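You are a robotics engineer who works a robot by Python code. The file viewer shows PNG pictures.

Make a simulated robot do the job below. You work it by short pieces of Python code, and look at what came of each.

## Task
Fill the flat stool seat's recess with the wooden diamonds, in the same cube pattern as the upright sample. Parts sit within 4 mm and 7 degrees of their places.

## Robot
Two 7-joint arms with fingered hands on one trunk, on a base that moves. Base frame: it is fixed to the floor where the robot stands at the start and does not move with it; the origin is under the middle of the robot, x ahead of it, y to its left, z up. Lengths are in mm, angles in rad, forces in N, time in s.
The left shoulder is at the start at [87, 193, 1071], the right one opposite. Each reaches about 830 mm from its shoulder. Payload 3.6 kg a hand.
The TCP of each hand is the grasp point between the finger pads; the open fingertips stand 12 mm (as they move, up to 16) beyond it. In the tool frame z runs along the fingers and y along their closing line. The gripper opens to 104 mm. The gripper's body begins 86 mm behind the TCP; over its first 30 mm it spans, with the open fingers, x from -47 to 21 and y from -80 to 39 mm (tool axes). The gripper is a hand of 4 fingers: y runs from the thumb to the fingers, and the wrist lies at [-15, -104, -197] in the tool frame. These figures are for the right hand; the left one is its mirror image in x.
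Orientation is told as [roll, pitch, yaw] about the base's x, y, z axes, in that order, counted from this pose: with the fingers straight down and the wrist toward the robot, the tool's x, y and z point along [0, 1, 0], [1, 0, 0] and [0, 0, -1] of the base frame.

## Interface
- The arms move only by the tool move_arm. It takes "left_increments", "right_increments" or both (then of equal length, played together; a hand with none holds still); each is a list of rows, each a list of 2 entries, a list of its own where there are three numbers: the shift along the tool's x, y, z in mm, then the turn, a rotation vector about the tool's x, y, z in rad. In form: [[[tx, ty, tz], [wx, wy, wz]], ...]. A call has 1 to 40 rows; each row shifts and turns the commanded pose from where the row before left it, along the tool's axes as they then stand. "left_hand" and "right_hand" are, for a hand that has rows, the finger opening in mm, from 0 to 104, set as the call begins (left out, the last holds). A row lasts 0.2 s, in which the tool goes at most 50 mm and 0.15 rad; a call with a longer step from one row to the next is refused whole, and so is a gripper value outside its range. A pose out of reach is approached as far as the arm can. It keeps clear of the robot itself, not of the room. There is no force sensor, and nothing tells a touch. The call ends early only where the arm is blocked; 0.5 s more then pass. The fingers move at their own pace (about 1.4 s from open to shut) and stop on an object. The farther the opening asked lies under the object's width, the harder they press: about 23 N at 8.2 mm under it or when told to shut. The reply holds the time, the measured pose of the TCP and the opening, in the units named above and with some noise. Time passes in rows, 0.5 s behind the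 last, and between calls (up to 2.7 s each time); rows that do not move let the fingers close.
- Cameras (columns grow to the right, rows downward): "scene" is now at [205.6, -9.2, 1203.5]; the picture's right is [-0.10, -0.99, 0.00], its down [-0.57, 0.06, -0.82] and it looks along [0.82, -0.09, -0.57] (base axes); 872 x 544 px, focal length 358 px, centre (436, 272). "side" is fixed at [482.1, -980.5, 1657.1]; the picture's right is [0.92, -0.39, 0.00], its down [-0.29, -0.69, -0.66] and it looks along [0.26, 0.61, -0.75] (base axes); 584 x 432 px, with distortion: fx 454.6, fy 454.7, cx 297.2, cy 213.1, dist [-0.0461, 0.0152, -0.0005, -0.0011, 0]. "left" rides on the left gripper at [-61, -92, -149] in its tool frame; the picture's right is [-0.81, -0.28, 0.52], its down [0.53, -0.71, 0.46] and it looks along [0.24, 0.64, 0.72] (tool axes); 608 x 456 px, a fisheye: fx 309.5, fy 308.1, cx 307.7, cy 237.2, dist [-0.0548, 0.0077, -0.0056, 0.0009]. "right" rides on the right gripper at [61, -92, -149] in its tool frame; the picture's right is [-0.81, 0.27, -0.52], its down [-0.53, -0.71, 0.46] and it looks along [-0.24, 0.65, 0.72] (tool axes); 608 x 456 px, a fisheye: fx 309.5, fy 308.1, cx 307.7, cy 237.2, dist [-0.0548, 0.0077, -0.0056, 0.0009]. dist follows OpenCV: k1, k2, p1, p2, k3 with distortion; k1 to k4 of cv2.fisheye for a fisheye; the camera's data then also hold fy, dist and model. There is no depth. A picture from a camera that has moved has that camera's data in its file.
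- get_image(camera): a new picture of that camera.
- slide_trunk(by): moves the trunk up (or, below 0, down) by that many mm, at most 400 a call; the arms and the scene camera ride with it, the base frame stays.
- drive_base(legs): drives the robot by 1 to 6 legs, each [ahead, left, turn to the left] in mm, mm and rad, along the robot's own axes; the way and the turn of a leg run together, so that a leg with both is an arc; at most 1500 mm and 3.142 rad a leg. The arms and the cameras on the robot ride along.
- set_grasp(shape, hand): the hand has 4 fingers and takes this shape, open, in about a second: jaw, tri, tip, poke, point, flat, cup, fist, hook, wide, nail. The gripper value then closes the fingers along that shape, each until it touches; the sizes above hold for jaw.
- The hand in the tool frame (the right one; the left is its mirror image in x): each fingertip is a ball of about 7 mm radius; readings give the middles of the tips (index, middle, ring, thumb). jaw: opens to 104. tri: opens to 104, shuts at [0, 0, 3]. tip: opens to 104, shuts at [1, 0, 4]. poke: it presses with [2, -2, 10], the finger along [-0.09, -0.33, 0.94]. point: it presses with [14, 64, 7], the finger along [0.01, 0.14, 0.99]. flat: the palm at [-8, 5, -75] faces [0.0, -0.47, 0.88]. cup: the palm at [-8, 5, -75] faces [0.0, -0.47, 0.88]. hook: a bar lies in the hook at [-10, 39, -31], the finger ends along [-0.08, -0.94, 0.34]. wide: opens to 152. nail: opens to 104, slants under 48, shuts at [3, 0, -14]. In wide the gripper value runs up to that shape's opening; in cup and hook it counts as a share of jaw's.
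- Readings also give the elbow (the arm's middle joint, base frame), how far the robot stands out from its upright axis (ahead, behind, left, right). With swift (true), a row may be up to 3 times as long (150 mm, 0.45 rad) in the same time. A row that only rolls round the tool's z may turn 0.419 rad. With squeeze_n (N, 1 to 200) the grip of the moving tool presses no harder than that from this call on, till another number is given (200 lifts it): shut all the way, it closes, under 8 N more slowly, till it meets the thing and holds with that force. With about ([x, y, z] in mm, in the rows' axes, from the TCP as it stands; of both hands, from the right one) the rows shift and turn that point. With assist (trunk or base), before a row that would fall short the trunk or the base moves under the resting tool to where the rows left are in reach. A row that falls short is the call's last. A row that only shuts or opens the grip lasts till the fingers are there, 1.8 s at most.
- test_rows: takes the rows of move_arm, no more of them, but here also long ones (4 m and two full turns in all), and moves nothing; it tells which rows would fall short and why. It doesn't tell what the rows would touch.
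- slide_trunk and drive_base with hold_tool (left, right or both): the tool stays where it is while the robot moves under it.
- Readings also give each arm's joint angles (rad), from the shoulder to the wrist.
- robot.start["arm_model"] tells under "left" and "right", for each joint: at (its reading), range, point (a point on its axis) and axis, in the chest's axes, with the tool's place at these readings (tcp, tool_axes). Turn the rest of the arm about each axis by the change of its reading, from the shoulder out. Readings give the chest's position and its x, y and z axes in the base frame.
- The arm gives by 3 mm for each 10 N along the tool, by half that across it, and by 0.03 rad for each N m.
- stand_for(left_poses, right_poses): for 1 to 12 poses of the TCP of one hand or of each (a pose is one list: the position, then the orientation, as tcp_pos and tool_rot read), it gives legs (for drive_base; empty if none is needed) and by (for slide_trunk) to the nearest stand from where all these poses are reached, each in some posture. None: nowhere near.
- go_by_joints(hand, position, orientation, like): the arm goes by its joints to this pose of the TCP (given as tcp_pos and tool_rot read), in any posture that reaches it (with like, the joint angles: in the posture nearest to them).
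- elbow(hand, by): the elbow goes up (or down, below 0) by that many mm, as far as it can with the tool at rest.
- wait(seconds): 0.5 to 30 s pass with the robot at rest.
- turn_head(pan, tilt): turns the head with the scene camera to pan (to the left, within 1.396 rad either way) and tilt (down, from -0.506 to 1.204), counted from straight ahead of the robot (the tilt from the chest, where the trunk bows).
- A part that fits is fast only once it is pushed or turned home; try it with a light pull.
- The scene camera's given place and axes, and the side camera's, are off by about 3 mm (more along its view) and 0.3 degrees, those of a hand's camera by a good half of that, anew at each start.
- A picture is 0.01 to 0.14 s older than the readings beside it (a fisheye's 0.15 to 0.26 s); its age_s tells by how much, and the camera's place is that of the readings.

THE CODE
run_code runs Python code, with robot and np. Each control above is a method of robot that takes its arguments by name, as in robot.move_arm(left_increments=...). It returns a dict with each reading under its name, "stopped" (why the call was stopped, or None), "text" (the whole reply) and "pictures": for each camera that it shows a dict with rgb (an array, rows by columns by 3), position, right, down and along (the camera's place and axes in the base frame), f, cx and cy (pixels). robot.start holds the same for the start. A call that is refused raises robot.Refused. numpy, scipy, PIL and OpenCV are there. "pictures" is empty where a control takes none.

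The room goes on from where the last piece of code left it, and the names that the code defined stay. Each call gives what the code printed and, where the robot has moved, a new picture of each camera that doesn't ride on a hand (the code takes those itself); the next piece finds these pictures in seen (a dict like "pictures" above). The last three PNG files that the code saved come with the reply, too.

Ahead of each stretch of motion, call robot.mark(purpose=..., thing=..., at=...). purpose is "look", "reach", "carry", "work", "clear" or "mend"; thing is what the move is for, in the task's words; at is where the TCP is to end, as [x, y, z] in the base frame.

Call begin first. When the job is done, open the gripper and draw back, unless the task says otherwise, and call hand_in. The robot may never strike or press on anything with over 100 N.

Request:
begin()

```text
The code runs in /workdir/runs/start0.
time_s: 0.0
left_tcp_pos: [565.8, 56.3, 1100.0]
left_tool_rot: [0.0, -0.001, -0.001]
left_width: 103.6
left_shape: jaw
left_fingertips: [[-7.0, 57.2, 3.2], [10.7, 59.4, 3.9], [28.1, 59.8, 0.4], [0.0, -58.9, 1.7]]
left_joint angles: [2.225, 0.339, -0.871, 1.63, 0.986, -2.011, 0.956]
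left_elbow: [385.8, 275.9, 1106.2]
right_tcp_pos: [475.3, -307.7, 1077.8]
right_tool_rot: [-0.001, -0.002, 0.001]
right_width: 103.4
right_shape: jaw
right_fingertips: [[5.5, 57.7, 2.4], [-11.4, 60.1, 4.3], [-28.4, 59.6, 0.6], [0.0, -58.1, 2.0]]
right_joint angles: [1.894, 1.08, -0.445, 2.002, -1.833, 1.96, -2.501]
right_elbow: [246.9, -461.4, 1053.6]
trunk travel left (down, up): [-300.0, 236.0]
robot x, y, heading: [1.2, 2.1, 0.0]
stands out: [641.0, 284.0, 350.0, 540.0]
chest position: [69.8, 0.2, 1081.1]
chest axes: [[0.8266, 0.0, -0.5628], [0.0, 1.0, 0.0], [0.5628, 0.0, 0.8266]]
head pan, tilt: [-0.105, 0.607]
at 0 s; pictures: scene, side
```

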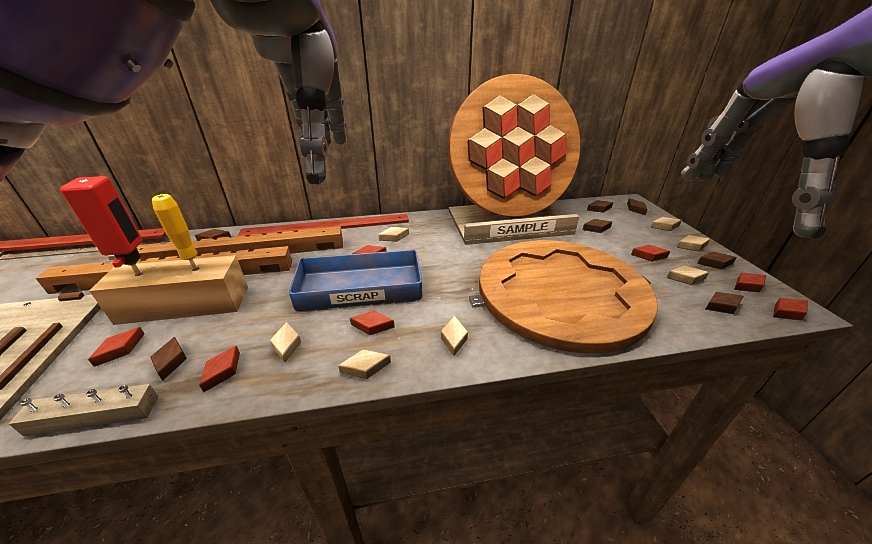

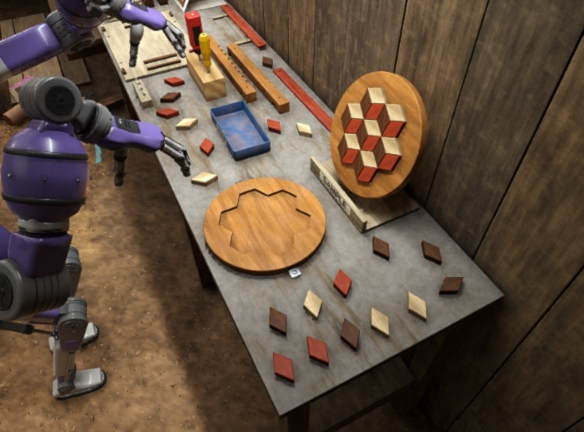

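```python
import numpy as np, cv2, os
from PIL import Image
S=robot.start
print(S.keys())
for k,v in S.items():
    if k not in('pictures','text'): print(k,v)
for c,p in S['pictures'].items():
    print(c,{k:(v if k!='rgb' else v.shape) for k,v in p.items()})
def save(name,rgb,box=None,sc=1):
    a=rgb
    if box: a=a[box[1]:box[3],box[0]:box[2]]
    a=cv2.resize(a,None,fx=sc,fy=sc,interpolation=cv2.INTER_CUBIC)
    Image.fromarray(a).save(name)
sc0=S['pictures']['scene'];sd0=S['pictures']['side']
save('a.png',sc0['rgb'],(430,60,610,250),6)
save('b.png',sc0['rgb'],(450,180,860,370),4)
save('c.png',sd0['rgb'],(140,50,510,420),3.5)
print(os.listdir('.'))
```

```text
dict_keys(['stopped', 'text', 'time_s', 'left_tcp_pos', 'left_tool_rot', 'left_width', 'left_shape', 'left_fingertips', 'left_joint angles', 'left_elbow', 'right_tcp_pos', 'right_tool_rot', 'right_width', 'right_shape', 'right_fingertips', 'right_joint angles', 'right_elbow', 'trunk travel left (down, up)', 'robot x, y, heading', 'stands out', 'chest position', 'chest axes', 'head pan, tilt', 'pictures', 'arm_model'])
stopped None
time_s 0.0
left_tcp_pos [565.8, 56.3, 1100.0]
left_tool_rot [0.0, -0.001, -0.001]
left_width 103.6
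left_shape jaw
left_fingertips [[-7.0, 57.2, 3.2], [10.7, 59.4, 3.9], [28.1, 59.8, 0.4], [0.0, -58.9, 1.7]]
left_joint angles [2.225, 0.339, -0.871, 1.63, 0.986, -2.011, 0.956]
left_elbow [385.8, 275.9, 1106.2]
right_tcp_pos [475.3, -307.7, 1077.8]
right_tool_rot [-0.001, -0.002, 0.001]
right_width 103.4
right_shape jaw
right_fingertips [[5.5, 57.7, 2.4], [-11.4, 60.1, 4.3], [-28.4, 59.6, 0.6], [0.0, -58.1, 2.0]]
right_joint angles [1.894, 1.08, -0.445, 2.002, -1.833, 1.96, -2.501]
right_elbow [246.9, -461.4, 1053.6]
trunk travel left (down, up) [-300.0, 236.0]
robot x, y, heading [1.2, 2.1, 0.0]
stands out [641.0, 284.0, 350.0, 540.0]
chest position [69.8, 0.2, 1081.1]
chest axes [[0.8266, 0.0, -0.5628], [0.0, 1.0, 0.0], [0.5628, 0.0, 0.8266]]
head pan, tilt [-0.105, 0.607]
arm_model {'left': {'at': [2.2246, 0.33859, -0.87022, 1.63049, 0.98541, -2.0101, 0.95661], 'range': [[-1.15192, 2.96706], [-0.40143, 2.56563], [-2.56563, 2.56563], [0.03491, 2.51327], [-2.86234, 2.86234], [-2.00713, 2.00713], [-3.00197, 3.00197]], 'point': [[20.0, 124.6, 0.0], [20.0, 192.6, 0.0], [90.1, 223.7, 53.7], [248.0, 275.2, 198.4], [247.9, 215.4, 274.4], [201.8, 70.6, 397.9], [253.9, 70.6, 380.2]], 'axis': [[0.0, -1.0, 0.0], [-0.6082, 0.0, 0.7938], [-0.7487, -0.3321, -0.5737], [0.6349, -0.6081, -0.4766], [0.235, 0.7396, -0.6307], [-0.2627, -0.5764, -0.7738], [-0.9469, 0.0, 0.3215]], 'slides': [False, False, False, False, False, False, False], 'tcp': [399.2, 55.6, 293.6], 'tool_axes': [[0.0, 1.0, 0.0], [0.8266, 0.0, 0.5628], [0.5628, 0.0, -0.8266]]}, 'right': {'at': [1.89403, 1.07966, -0.44419, 2.00242, -1.83172, 1.95966, -2.50141], 'range': [[-1.15192, 2.96706], [-0.40143, 2.56563], [-2.56563, 2.56563], [0.03491, 2.51327], [-2.86234, 2.86234], [-2.00713, 2.00713], [-3.00197, 3.00197]], 'point':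 [[20.0, -124.6, 0.0], [20.0, -192.6, 0.0], [61.9, -275.1, 14.0], [161.6, -461.8, 75.2], [163.2, -431.7, 167.1], [139.5, -323.4, 328.5], [191.6, -323.4, 310.9]], 'axis': [[0.0, -1.0, 0.0], [0.3177, 0.0, -0.9482], [0.4472, -0.8818, 0.1498], [-0.8915, -0.4259, 0.1546], [-0.1212, 0.553, 0.8243], [-0.1917, 0.8018, -0.566], [0.9472, 0.0, -0.3207]], 'slides': [False, False, False, False, False, False, False], 'tcp': [336.9, -308.5, 224.4], 'tool_axes': [[-0.0001, 1.0, -0.0003], [0.8262, 0.0003, 0.5634], [0.5634, -0.0002, -0.8262]]}}
scene {'position': array([ 205.6,   -9.2, 1203.5]), 'right': array([-0.1043, -0.9946,  0.    ]), 'down': array([-0.568 ,  0.0595, -0.8209]), 'along': array([ 0.8164, -0.0856, -0.5711]), 'f': 357.7, 'cx': 436.0, 'cy': 272.0, 'age_s': 0.028, 'rgb': (544, 872, 3)}
right {'position': array([ 383.5, -247.3, 1227. ]), 'right': array([ 0.2753, -0.8103,  0.5172]), 'down': array([-0.7133, -0.5329, -0.4552]), 'along': array([ 0.6446, -0.2436, -0.7247]), 'f': 309.5, 'cx': 307.7, 'cy': 237.2, 'fy': 308.1, 'dist': array([-0.0548,  0.0077, -0.0056,  0.0009]), 'model': 'fisheye', 'age_s': 0.199, 'rgb': (456, 608, 3)}
left {'position': array([ 473.9,   -4.8, 1247.8]), 'right': array([-0.2743, -0.8103, -0.5179]), 'down': array([-0.7136,  0.5325, -0.4551]), 'along': array([ 0.6446,  0.2448, -0.7243]), 'f': 309.5, 'cx': 307.7, 'cy': 237.2, 'fy': 308.1, 'dist': array([-0.0548,  0.0077, -0.0056,  0.0009]), 'model': 'fisheye', 'age_s': 0.187, 'rgb': (456, 608, 3)}
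side {'position': array([ 482.1, -980.5, 1657.1]), 'right': array([ 0.9203, -0.3912,  0.    ]), 'down': array([-0.2928, -0.6888, -0.6632]), 'along': array([ 0.2595,  0.6104, -0.7484]), 'f': 454.6, 'cx': 297.2, 'cy': 213.1, 'fy': 454.7, 'dist': array([-0.0461,  0.0152, -0.0005, -0.0011,  0.    ]), 'model': 'radial', 'age_s': 0.026, 'rgb': (432, 584, 3)}
['now.json', '.link', '.new', 'a.png', '.mark', 'c.png', '.shown', 'printed.txt', 'pics', 'b.png']
at 0 s; pictures: a.png, b.png, c.png
```

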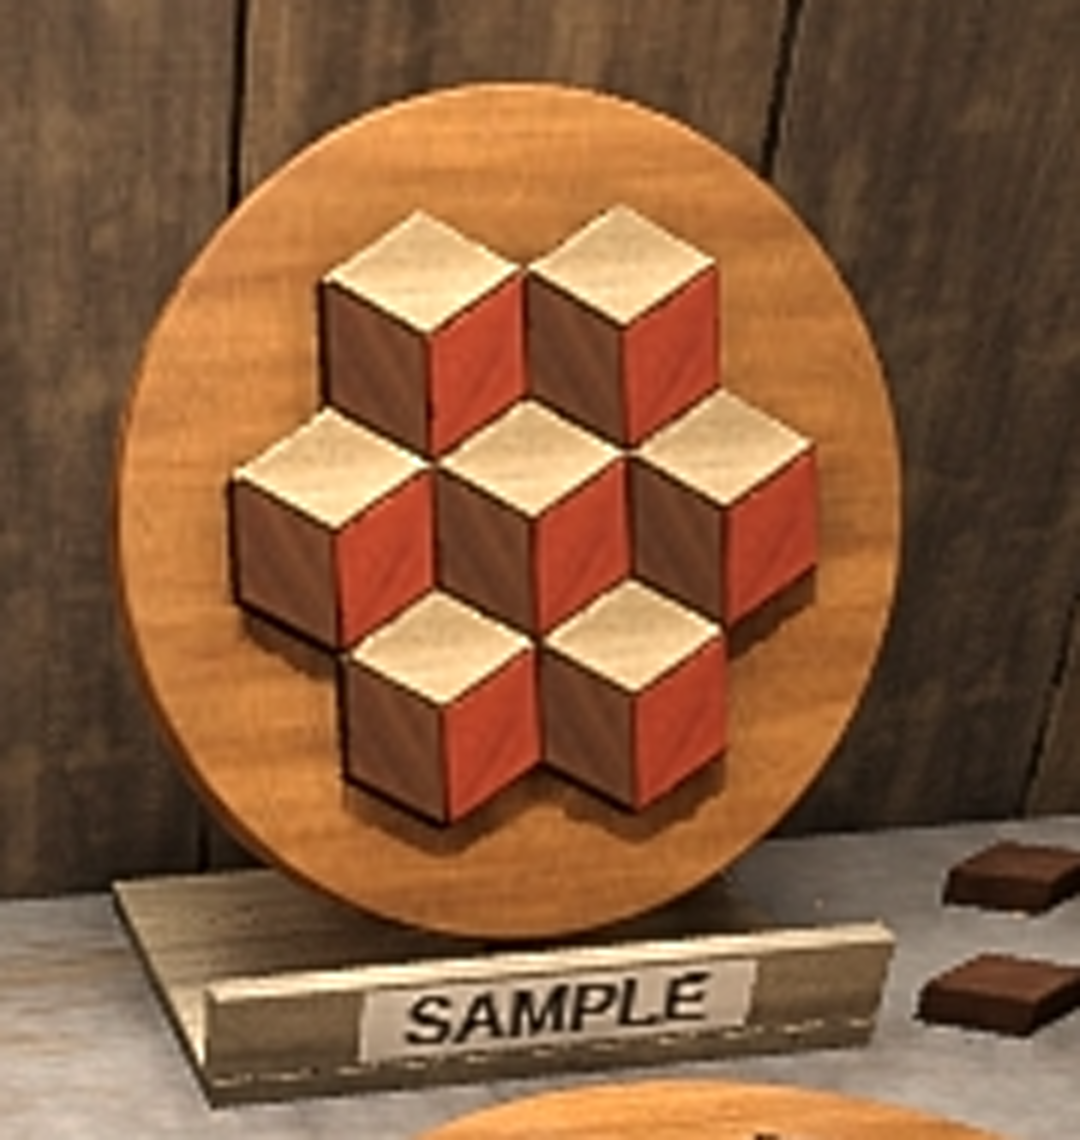

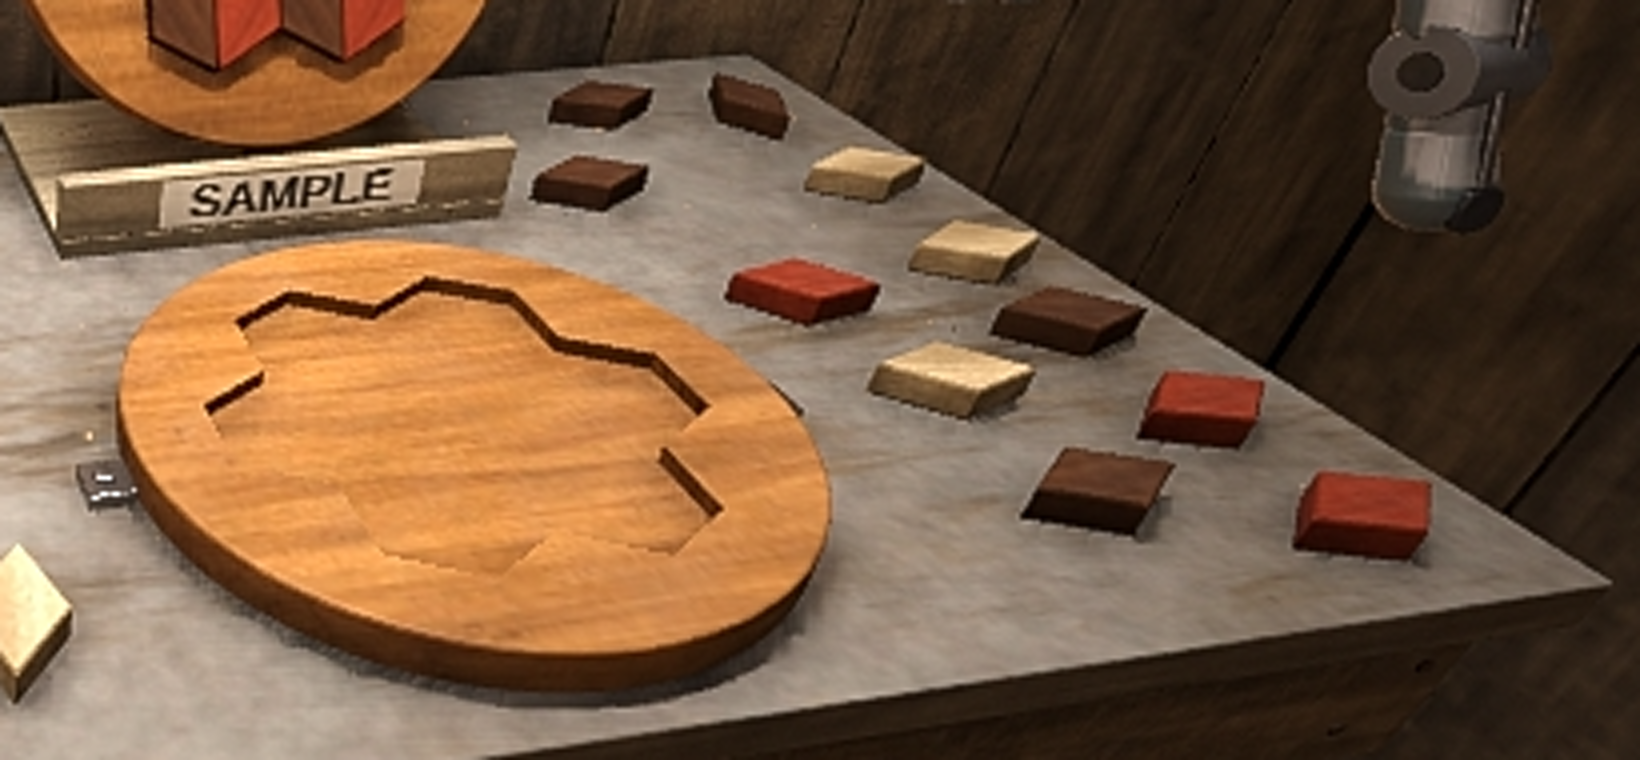

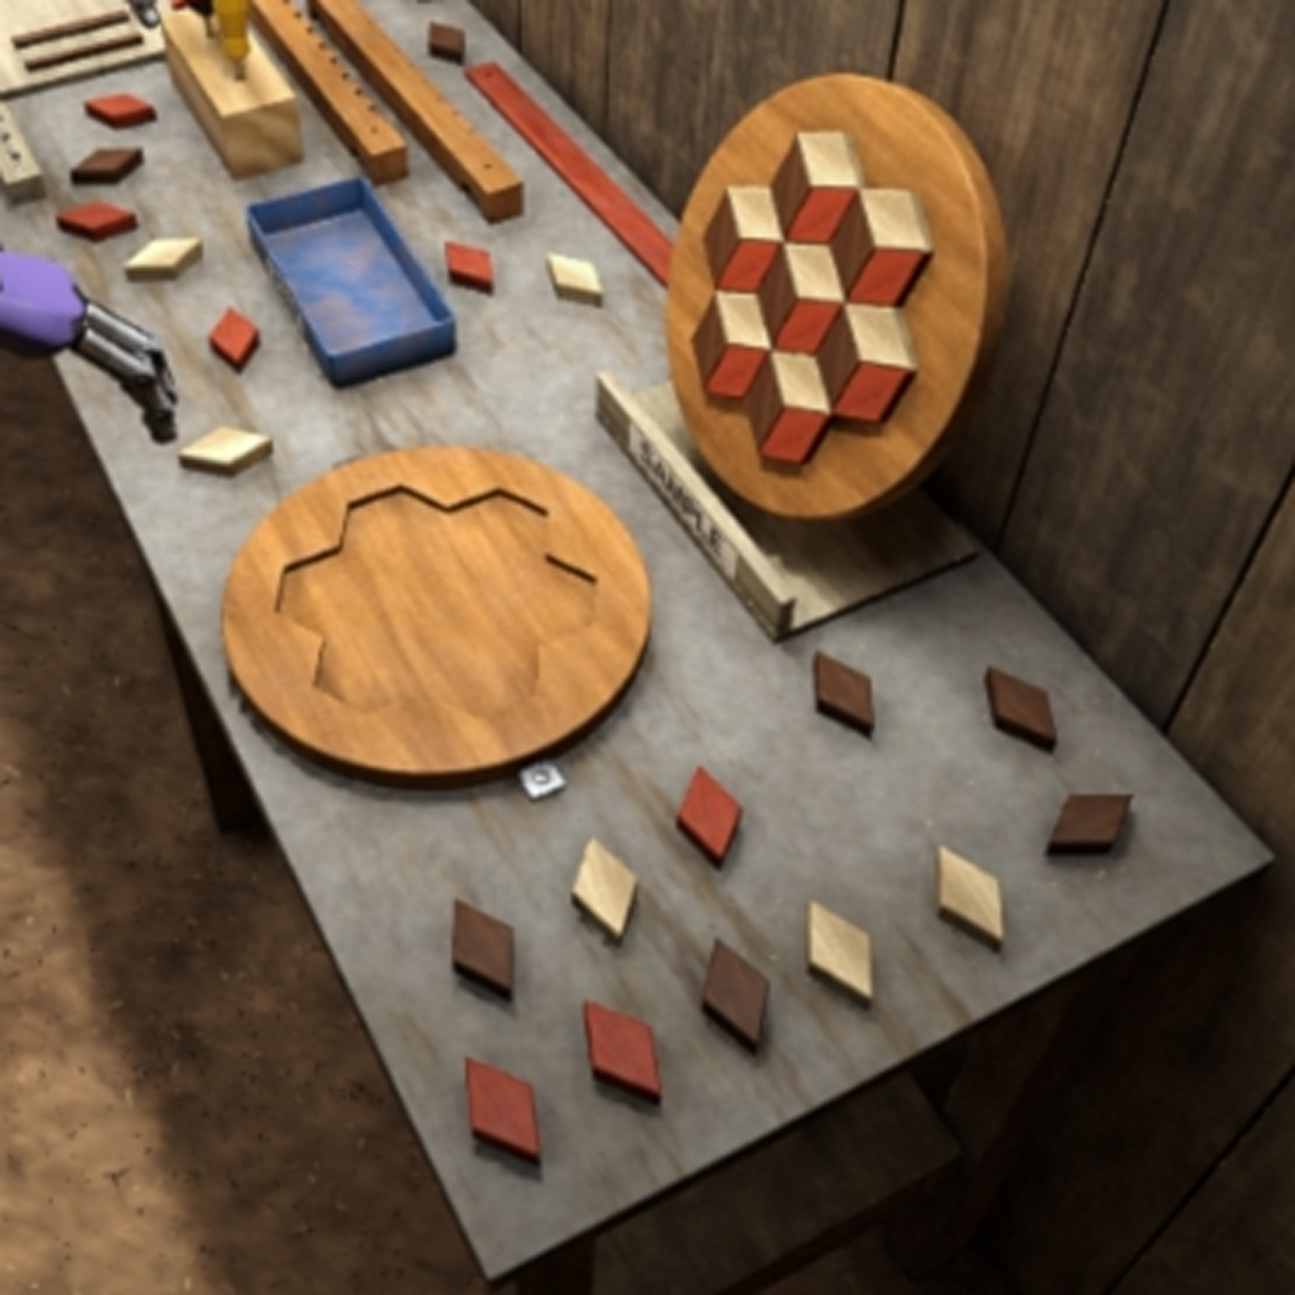

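```python
save('a.png',S['pictures']['right']['rgb'],None,2)
save('b.png',S['pictures']['left']['rgb'],None,2)
save('c.png',sc0['rgb'],(0,170,490,450),3.2)
print(S['text'])
```

```text
time_s: 0.0
left_tcp_pos: [565.8, 56.3, 1100.0]
left_tool_rot: [0.0, -0.001, -0.001]
left_width: 103.6
left_shape: jaw
left_fingertips: [[-7.0, 57.2, 3.2], [10.7, 59.4, 3.9], [28.1, 59.8, 0.4], [0.0, -58.9, 1.7]]
left_joint angles: [2.225, 0.339, -0.871, 1.63, 0.986, -2.011, 0.956]
left_elbow: [385.8, 275.9, 1106.2]
right_tcp_pos: [475.3, -307.7, 1077.8]
right_tool_rot: [-0.001, -0.002, 0.001]
right_width: 103.4
right_shape: jaw
right_fingertips: [[5.5, 57.7, 2.4], [-11.4, 60.1, 4.3], [-28.4, 59.6, 0.6], [0.0, -58.1, 2.0]]
right_joint angles: [1.894, 1.08, -0.445, 2.002, -1.833, 1.96, -2.501]
right_elbow: [246.9, -461.4, 1053.6]
trunk travel left (down, up): [-300.0, 236.0]
robot x, y, heading: [1.2, 2.1, 0.0]
stands out: [641.0, 284.0, 350.0, 540.0]
chest position: [69.8, 0.2, 1081.1]
chest axes: [[0.8266, 0.0, -0.5628], [0.0, 1.0, 0.0], [0.5628, 0.0, 0.8266]]
head pan, tilt: [-0.105, 0.607]
at 0 s; pictures: a.png, b.png, c.png
```

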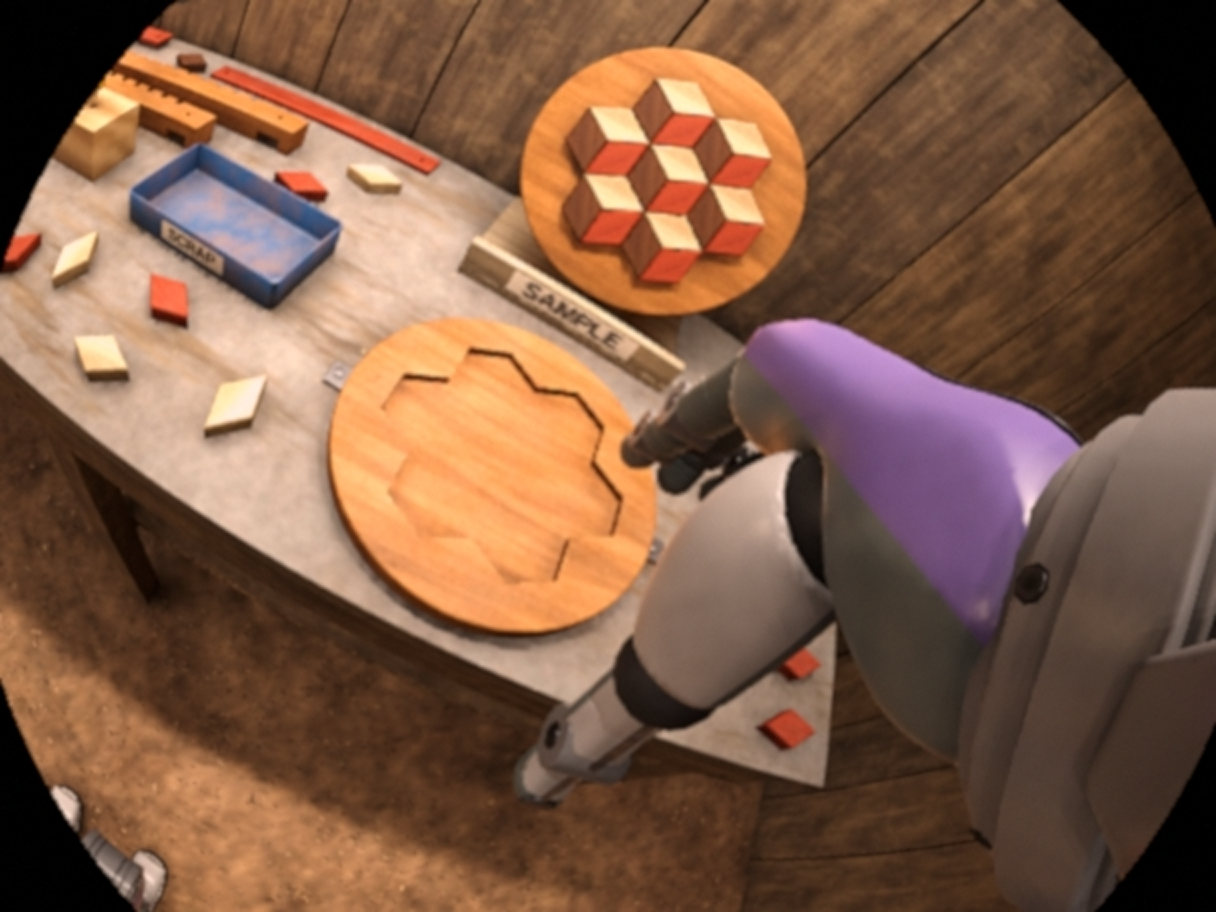

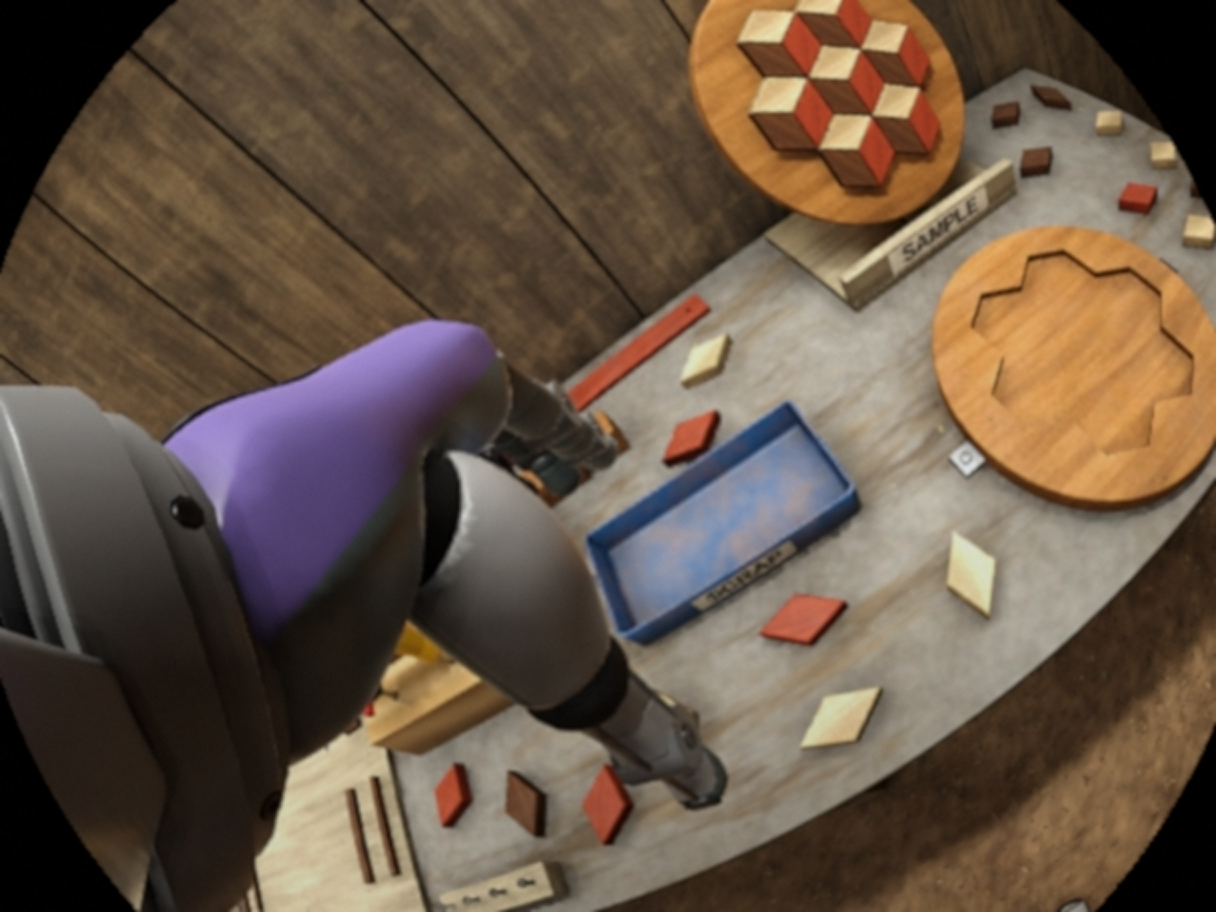

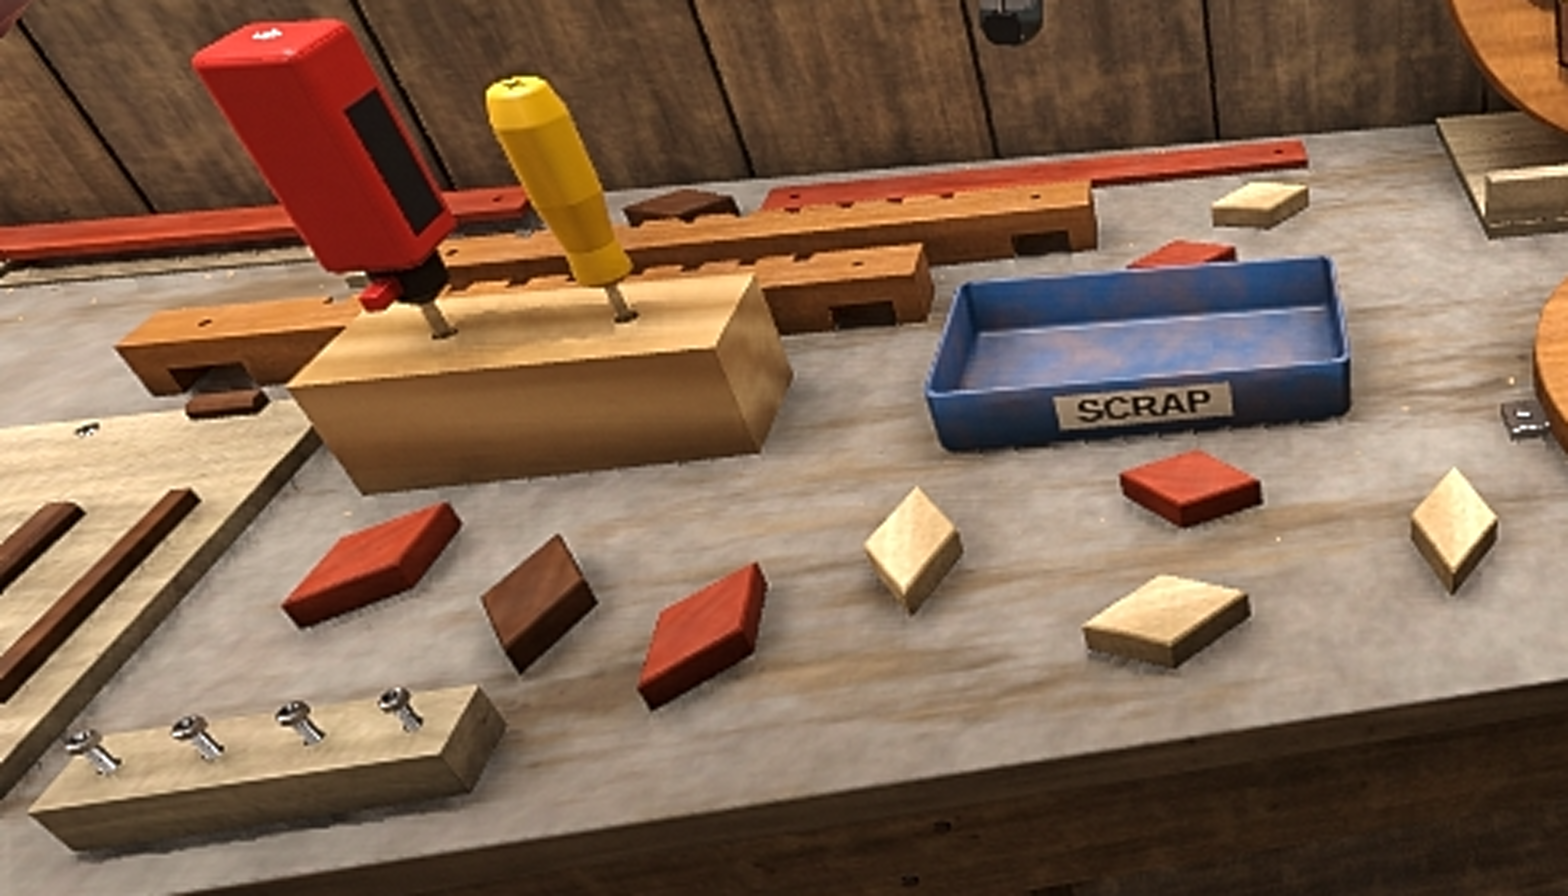

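```python
import time
from scipy.spatial.transform import Rotation as Rot
from scipy.optimize import least_squares
def camR(p): 
    R=np.array([p['right'],p['down'],p['along']],float)
    U,_,Vt=np.linalg.svd(R); return U@Vt
def proj(p,X):
    X=np.asarray(X,float); sh=X.shape[:-1]; X=X.reshape(-1,3)
    Y=(X-p['position'])@camR(p).T
    f=p['f'];fy=p.get('fy',f);m=p.get('model')
    if m=='fisheye':
        r=np.hypot(Y[:,0],Y[:,1])+1e-12; th=np.arctan2(r,Y[:,2]); k=p['dist']
        td=th*(1+k[0]*th**2+k[1]*th**4+k[2]*th**6+k[3]*th**8)
        x=Y[:,0]/r*td;y=Y[:,1]/r*td
    else:
        x=Y[:,0]/Y[:,2];y=Y[:,1]/Y[:,2]
        if m=='radial':
            k1,k2,p1,p2,k3=p['dist'];r2=x*x+y*y;g=1+k1*r2+k2*r2**2+k3*r2**3
            x,y=x*g+2*p1*x*y+p2*(r2+2*x*x), y*g+p1*(r2+2*y*y)+2*p2*x*y
    return np.stack([f*x+p['cx'],fy*y+p['cy']],-1).reshape(sh+(2,))
def ray(p,uv):
    uv=np.asarray(uv,float);sh=uv.shape[:-1];uv=uv.reshape(-1,2)
    f=p['f'];fy=p.get('fy',f);m=p.get('model')
    x=(uv[:,0]-p['cx'])/f;y=(uv[:,1]-p['cy'])/fy
    if m=='fisheye':
        td=np.hypot(x,y)+1e-12;th=td.copy();k=p['dist']
        for _ in range(20): th=td/(1+k[0]*th**2+k[1]*th**4+k[2]*th**6+k[3]*th**8)
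        d=np.stack([x/td*np.sin(th),y/td*np.sin(th),np.cos(th)],-1)
    else:
        if m=='radial':
            k1,k2,p1,p2,k3=p['dist'];x0,y0=x.copy(),y.copy()
            for _ in range(20):
                r2=x*x+y*y;g=1+k1*r2+k2*r2**2+k3*r2**3
                x,y=(x0-2*p1*x*y-p2*(r2+2*x*x))/g,(y0-p1*(r2+2*y*y)-2*p2*x*y)/g
        d=np.stack([x,y,np.ones_like(x)],-1);d/=np.linalg.norm(d,axis=1)[:,None]
    return (d@camR(p)).reshape(sh+(3,))
def onz(p,uv,z):
    d=ray(p,uv);t=(z-p['position'][2])/d[...,2]
    return p['position']+d*t[...,None]
def tri(obs):
    A=np.zeros((3,3));b=np.zeros(3)
    for p,uv in obs:
        d=ray(p,uv);M=np.eye(3)-np.outer(d,d);A+=M;b+=M@p['position']
    X=np.linalg.solve(A,b)
    return X,[np.round(proj(p,X)-uv,1) for p,uv in obs]
def grab(cam,n=1):
    ps=[robot.get_image(camera=cam) for _ in range(n)]
    p=dict(ps[-1]['pictures'][cam])
    p['rgb']=np.mean([q['pictures'][cam]['rgb'] for q in ps],0).round().astype(np.uint8)
    for k in('position','right','down','along'): p[k]=np.mean([q['pictures'][cam][k] for q in ps],0)
    p['raw']=ps
    return p
t=time.time()
P0={c:grab(c,4) for c in('scene','side','left','right')}
print(time.time()-t)
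for c in P0:
    print(c,[q['pictures'][c]['position'] for q in P0[c]['raw']])
print(P0['left']['raw'][-1]['text'])
u=lambda x,y,box,s:(box[0]+(x+.5)/s-.5,box[1]+(y+.5)/s-.5)
# table corners
print(tri([(sc0,u(1610,581,(450,180),4)),(sd0,u(491,1279,(140,50),3.5)),(S['pictures']['right'],u(824,785,(0,0),2))]))
print(tri([(sc0,u(748,55,(450,180),4)),(sd0,u(1273,856,(140,50),3.5)),(S['pictures']['left'],u(1026,68,(0,0),2))]))
print(tri([(sc0,u(428,277,(450,180),4)),(S['pictures']['left'],u(1062,250,(0,0),2))]))
print(tri([(sc0,u(1454,467,(0,170),3.2)),(sd0,u(272,437,(140,50),3.5)),(S['pictures']['left'],u(953,531,(0,0),2)),(S['pictures']['right'],u(266,375,(0,0),2))]))
```

```text
16.54678225517273
scene [array([ 205.6,   -9.2, 1203.5]), array([ 205.6,   -9.2, 1203.5]), array([ 205.6,   -9.2, 1203.5]), array([ 205.6,   -9.2, 1203.5])]
side [array([ 482.1, -980.5, 1657.1]), array([ 482.1, -980.5, 1657.1]), array([ 482.1, -980.5, 1657.1]), array([ 482.1, -980.5, 1657.1])]
left [array([ 473.9,   -4.8, 1247.8]), array([ 473.9,   -4.8, 1247.8]), array([ 473.9,   -4.8, 1247.8]), array([ 473.9,   -4.8, 1247.8])]
right [array([ 383.5, -247.3, 1227. ]), array([ 383.5, -247.3, 1227. ]), array([ 383.5, -247.3, 1227. ]), array([ 383.5, -247.3, 1227. ])]
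taken
(array([ 559.72082859, -721.34081135,  802.54199935]), [array([-1.4,  0. ]), array([ 0.7, -0.6]), array([0.4, 1.2])])
(array([1103.14920332, -677.41008368,  801.95413449]), [array([-0.3,  1.4]), array([ 0.1, -0.7]), array([-0.1, -0.9])])
(array([ 739.88730622, -296.12701741,  872.82273567]), [array([ 5.8, -3.9]), array([-3.2,  5.7])])
(array([632.09350044, -84.30465933, 817.35050629]), [array([0.8, 0.1]), array([ 0.4, -0.4]), array([-0.4, -0.1]), array([-0.7,  0.6])])
at 0 s; pictures: none, as the robot has not moved
```

```python
def ortho(p,x0,x1,y0,y1,z,s=2):
    # picture: up = +x, left = +y
    xs=x1-(np.arange(int((x1-x0)*s))+.5)/s; ys=y1-(np.arange(int((y1-y0)*s))+.5)/s
    X,Y=np.meshgrid(xs,ys,indexing='ij')
    uv=proj(p,np.stack([X,Y,np.full_like(X,z)],-1)).astype(np.float32)
    return cv2.remap(p['rgb'],uv[...,0],uv[...,1],cv2.INTER_CUBIC)
def grid(im,x0,x1,y0,y1,s,step=100):
    im=im.copy()
    for x in range(int(np.ceil(x0/step)*step),int(x1),step):
        r=int((x1-x)*s);cv2.line(im,(0,r),(im.shape[1],r),(0,255,255),1);cv2.putText(im,str(x),(2,r-2),0,.45,(0,255,255),1)
    for y in range(int(np.ceil(y0/step)*step),int(y1),step):
        c=int((y1-y)*s);cv2.line(im,(c,0),(c,im.shape[0]),(0,255,255),1);cv2.putText(im,str(y),(c+2,12),0,.45,(0,255,255),1)
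    return im
B=(450,1150,-780,600)
for n,c in zip('abc',('scene','side','left')):
    Image.fromarray(grid(ortho(P0[c],*B,815,1.2),*B,1.2)).save(n+'.png')
```

```text
at 0 s; pictures: a.png, b.png, c.png
```

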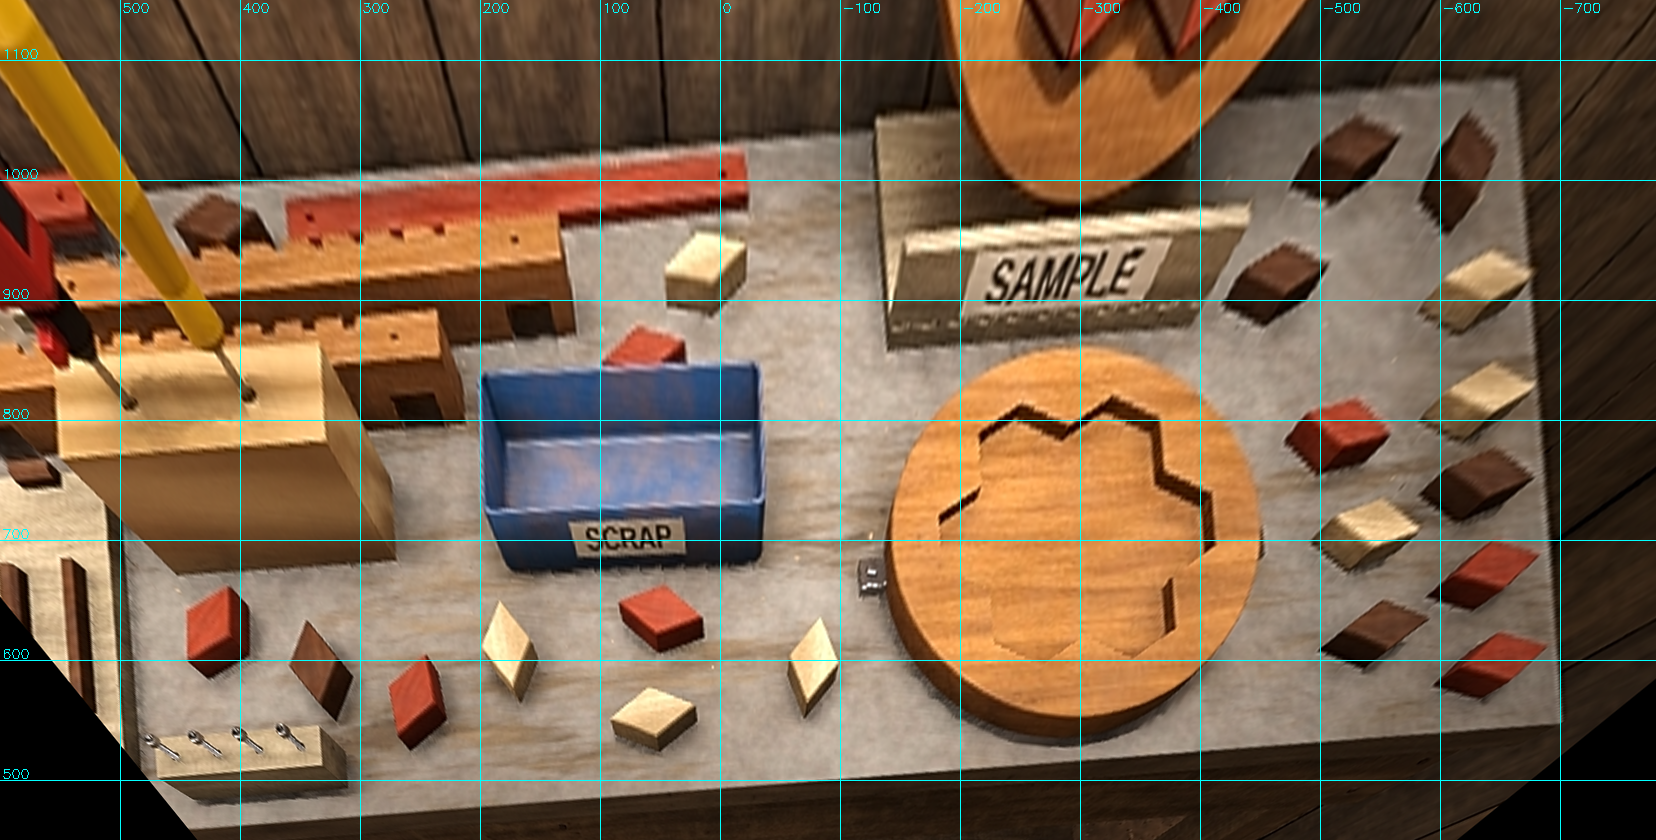

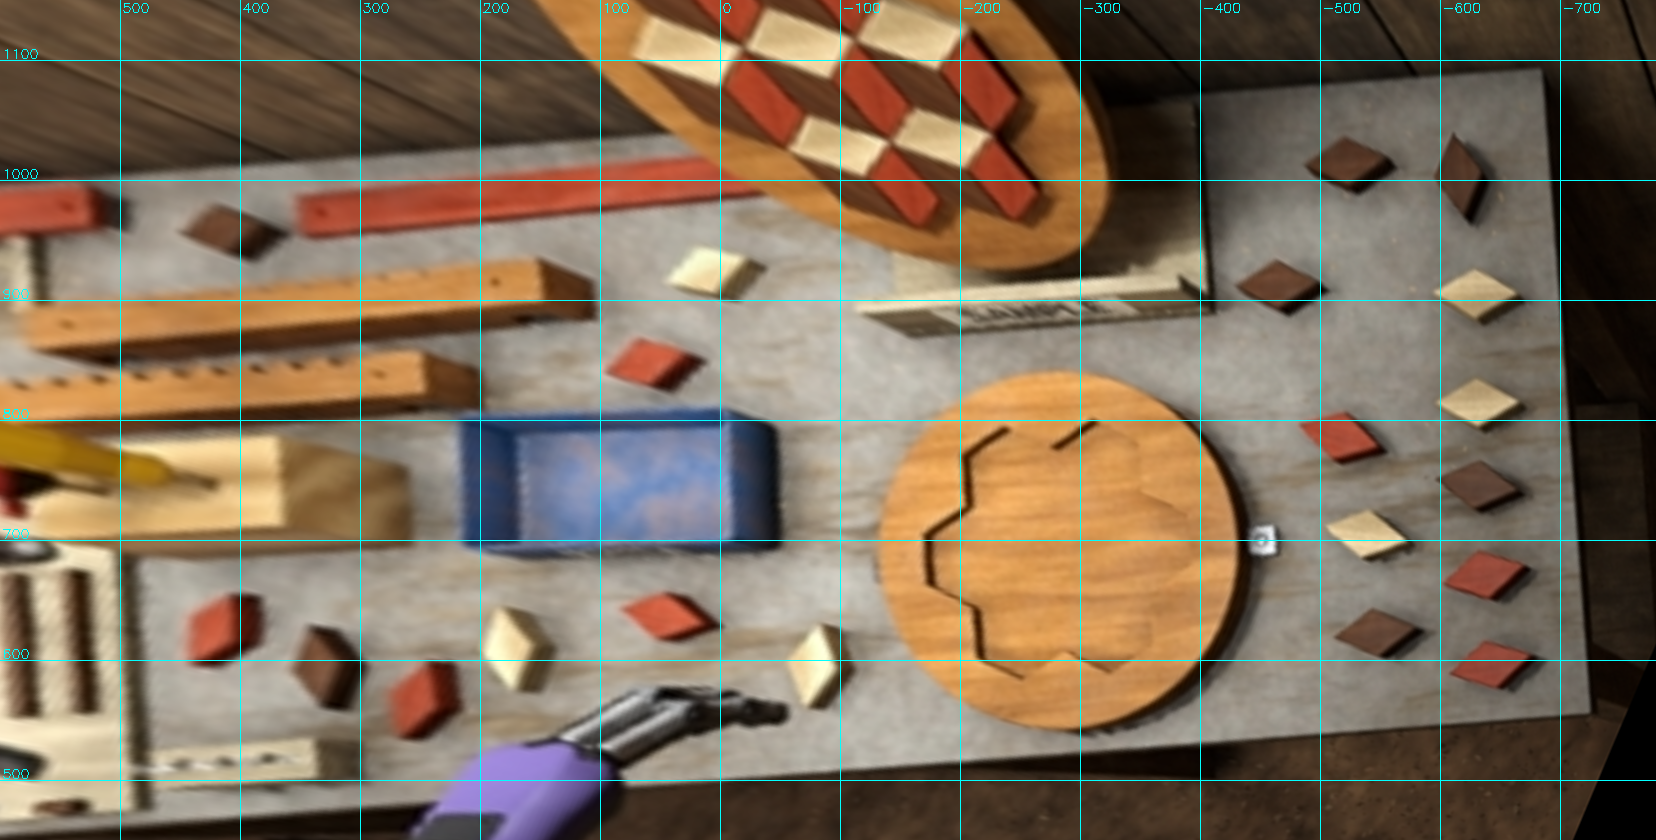

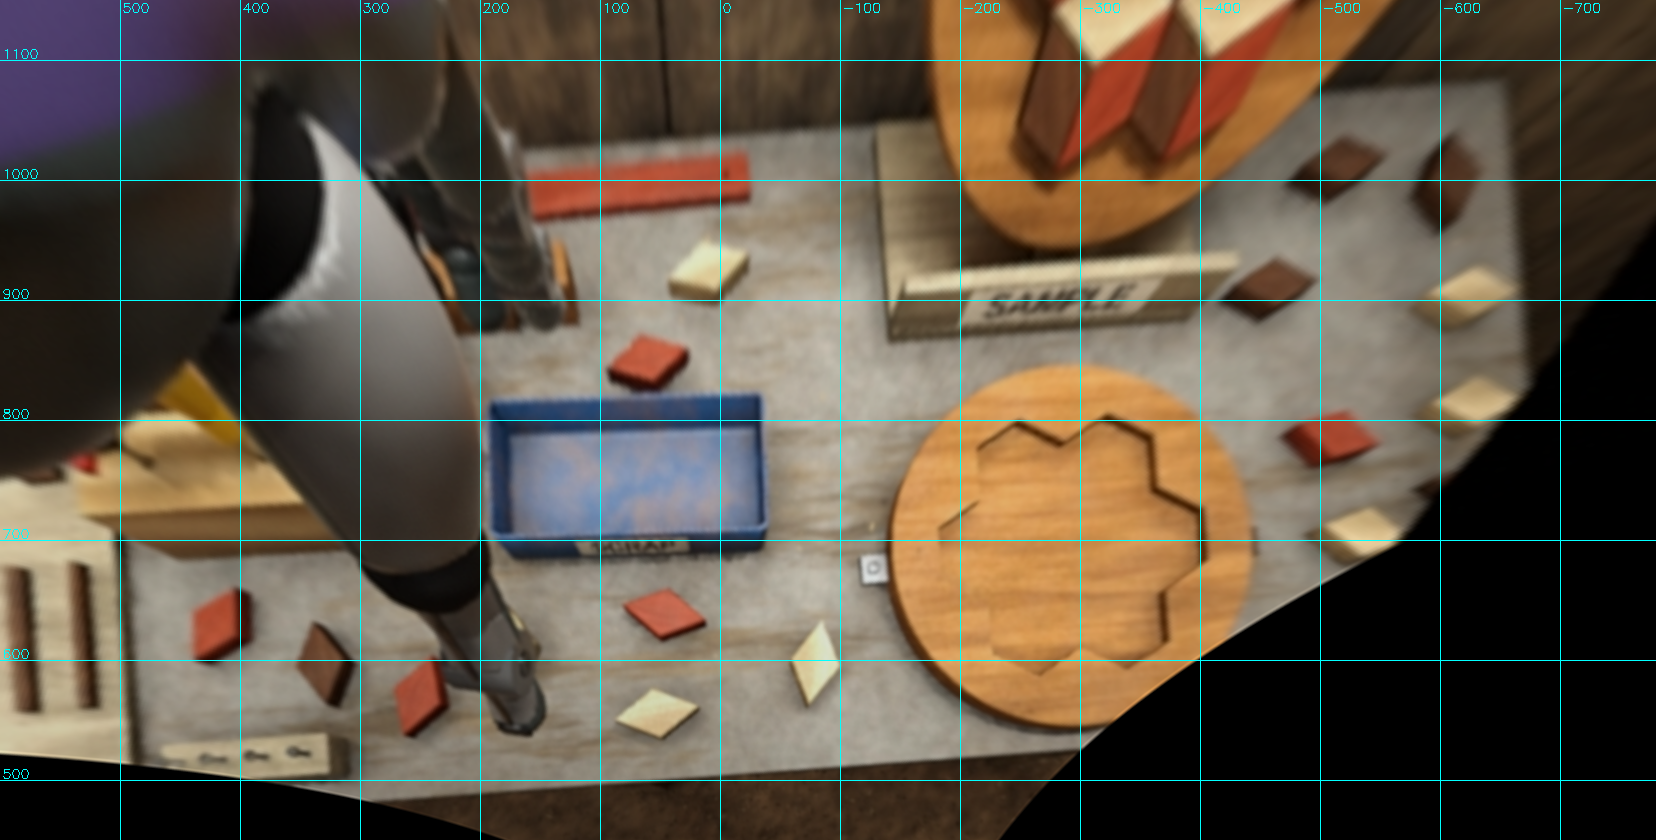

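```python
from scipy.ndimage import map_coordinates, gaussian_filter
PI=np.pi; rad=np.radians; deg=np.degrees
pcs={'D1':(1015,-522,92),'D2':(1007,-617,10),'D3':(912,-465,90),'L1':(906,-629,90),'L2':(815,-631,90),'R1':(787,-517,70),
'D4':(747,-632,80),'L3':(706,-538,80),'R2':(672,-637,98),'D5':(623,-547,92),'R3':(597,-642,104),
'L4':(596,-78,-10),'L5':(557,54,98),'R4':(640,48,78),'L6':(612,175,12),'R5':(569,252,-20),'D6':(596,332,20),'R6':(629,418,-35),
'R7':(850,58,105),'L7':(928,10,115),'D7':(960,415,85)}
pcs={k:np.array([v[0],v[1],rad(v[2])]) for k,v in pcs.items()}
def rh(q,a):
    c,s=np.cos(q[2]),np.sin(q[2]);L=a*np.sqrt(3)/2;W=a/2
    return np.array([[q[0]+c*L,q[1]+s*L],[q[0]-s*W,q[1]+c*W],[q[0]-c*L,q[1]-s*L],[q[0]+s*W,q[1]-c*W]])
def wz(P,z): return np.c_[P,np.full(len(P),z)]
def adj(p,d):
    q=dict(p);R=camR(p)@Rot.from_rotvec(d[3:6]).as_matrix().T
    q['right'],q['down'],q['along']=R;q['position']=p['position']+d[:3]
    if len(d)>6: q['cx']=p['cx']+d[6];q['cy']=p['cy']+d[7]
    return q
def piece_edges(q,a,z0,z1,cpos,inner=True):
    # list of (i,j,kind) over 8 vertices: 0-3 top, 4-7 bottom
    V=rh(q,a);E=[];vis=[]
    for i in range(4):
        j=(i+1)%4;d=V[j]-V[i];n=np.array([d[1],-d[0]]);n/=np.linalg.norm(n)
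        vis.append(n@(cpos[:2]-V[i])>0)
    for i in range(4):
        j=(i+1)%4
        if vis[i]:
            E.append((4+i,4+j,'bot'))
            if inner:E.append((i,j,'in'))
        else: E.append((i,j,'top'))
    return E
def pverts(q,a,z0,z1):
    V=rh(q,a);return np.r_[wz(V,z1),wz(V,z0)]
def outline(q,s,off=0):
    # q: x,y,theta (theta = direction of the sample's "up"); 18 vertices ccw
    pts=[]
    for k in range(6):
        c=np.sqrt(3)*s*np.array([np.cos(rad(30+60*k)),np.sin(rad(30+60*k))])
        for a_ in(-90,-30,30):
            an=rad(30+60*k+a_);pts.append(c+s*np.array([np.cos(an),np.sin(an)]))
    pts=np.array(pts);n=len(pts);o=[]
    for i in range(n):
        d1=pts[i]-pts[i-1];d2=pts[(i+1)%n]-pts[i]
        n1=np.array([d1[1],-d1[0]])/s;n2=np.array([d2[1],-d2[0]])/s
        o.append(pts[i]+off*(n1+n2)/(1+n1@n2))
    c,s_=np.cos(q[2]),np.sin(q[2])
    return np.array(o)@np.array([[c,s_],[-s_,c]])+q[:2]
def draw(p,segs,box=None,sc=3,col=(0,255,0)):
    a=p['rgb'];box=box or(0,0,a.shape[1],a.shape[0])
    a=cv2.resize(a[box[1]:box[3],box[0]:box[2]],None,fx=sc,fy=sc,interpolation=cv2.INTER_CUBIC)
    for A,B_ in segs:
        T=np.linspace(0,1,5)[:,None];uv=proj(p,A+(B_-A)*T)
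        uv=((uv-box[:2]+.5)*sc-.5)
        if np.abs(uv).max()>2e4: continue
        cv2.polylines(a,[np.round(uv*16).astype(np.int32)],False,col,1,cv2.LINE_AA,4)
    return a
def loop(V): return [(V[i],V[(i+1)%len(V)]) for i in range(len(V))]
def circ(c,r,z,n=60): 
    t=np.arange(n)*2*PI/n;return np.c_[c[0]+r*np.cos(t),c[1]+r*np.sin(t),np.full(n,z)]
seat=np.array([688,-286,rad(4)])
B2=(520,860,-460,-110)
ims=[]
for c in('scene','side','left','right'):
    im=ortho(P0[c],*B2,822,2.2)
    O=outline(seat,41)
    cv2.polylines(im,[np.round(np.c_[(B2[3]-O[:,1])*2.2,(B2[1]-O[:,0])*2.2]).astype(np.int32)],True,(0,255,0),1)
    ims.append(im)
Image.fromarray(np.vstack([np.hstack(ims[:2]),np.hstack(ims[2:])])).save('a.png')
```

```text
at 0 s; pictures: a.png
```

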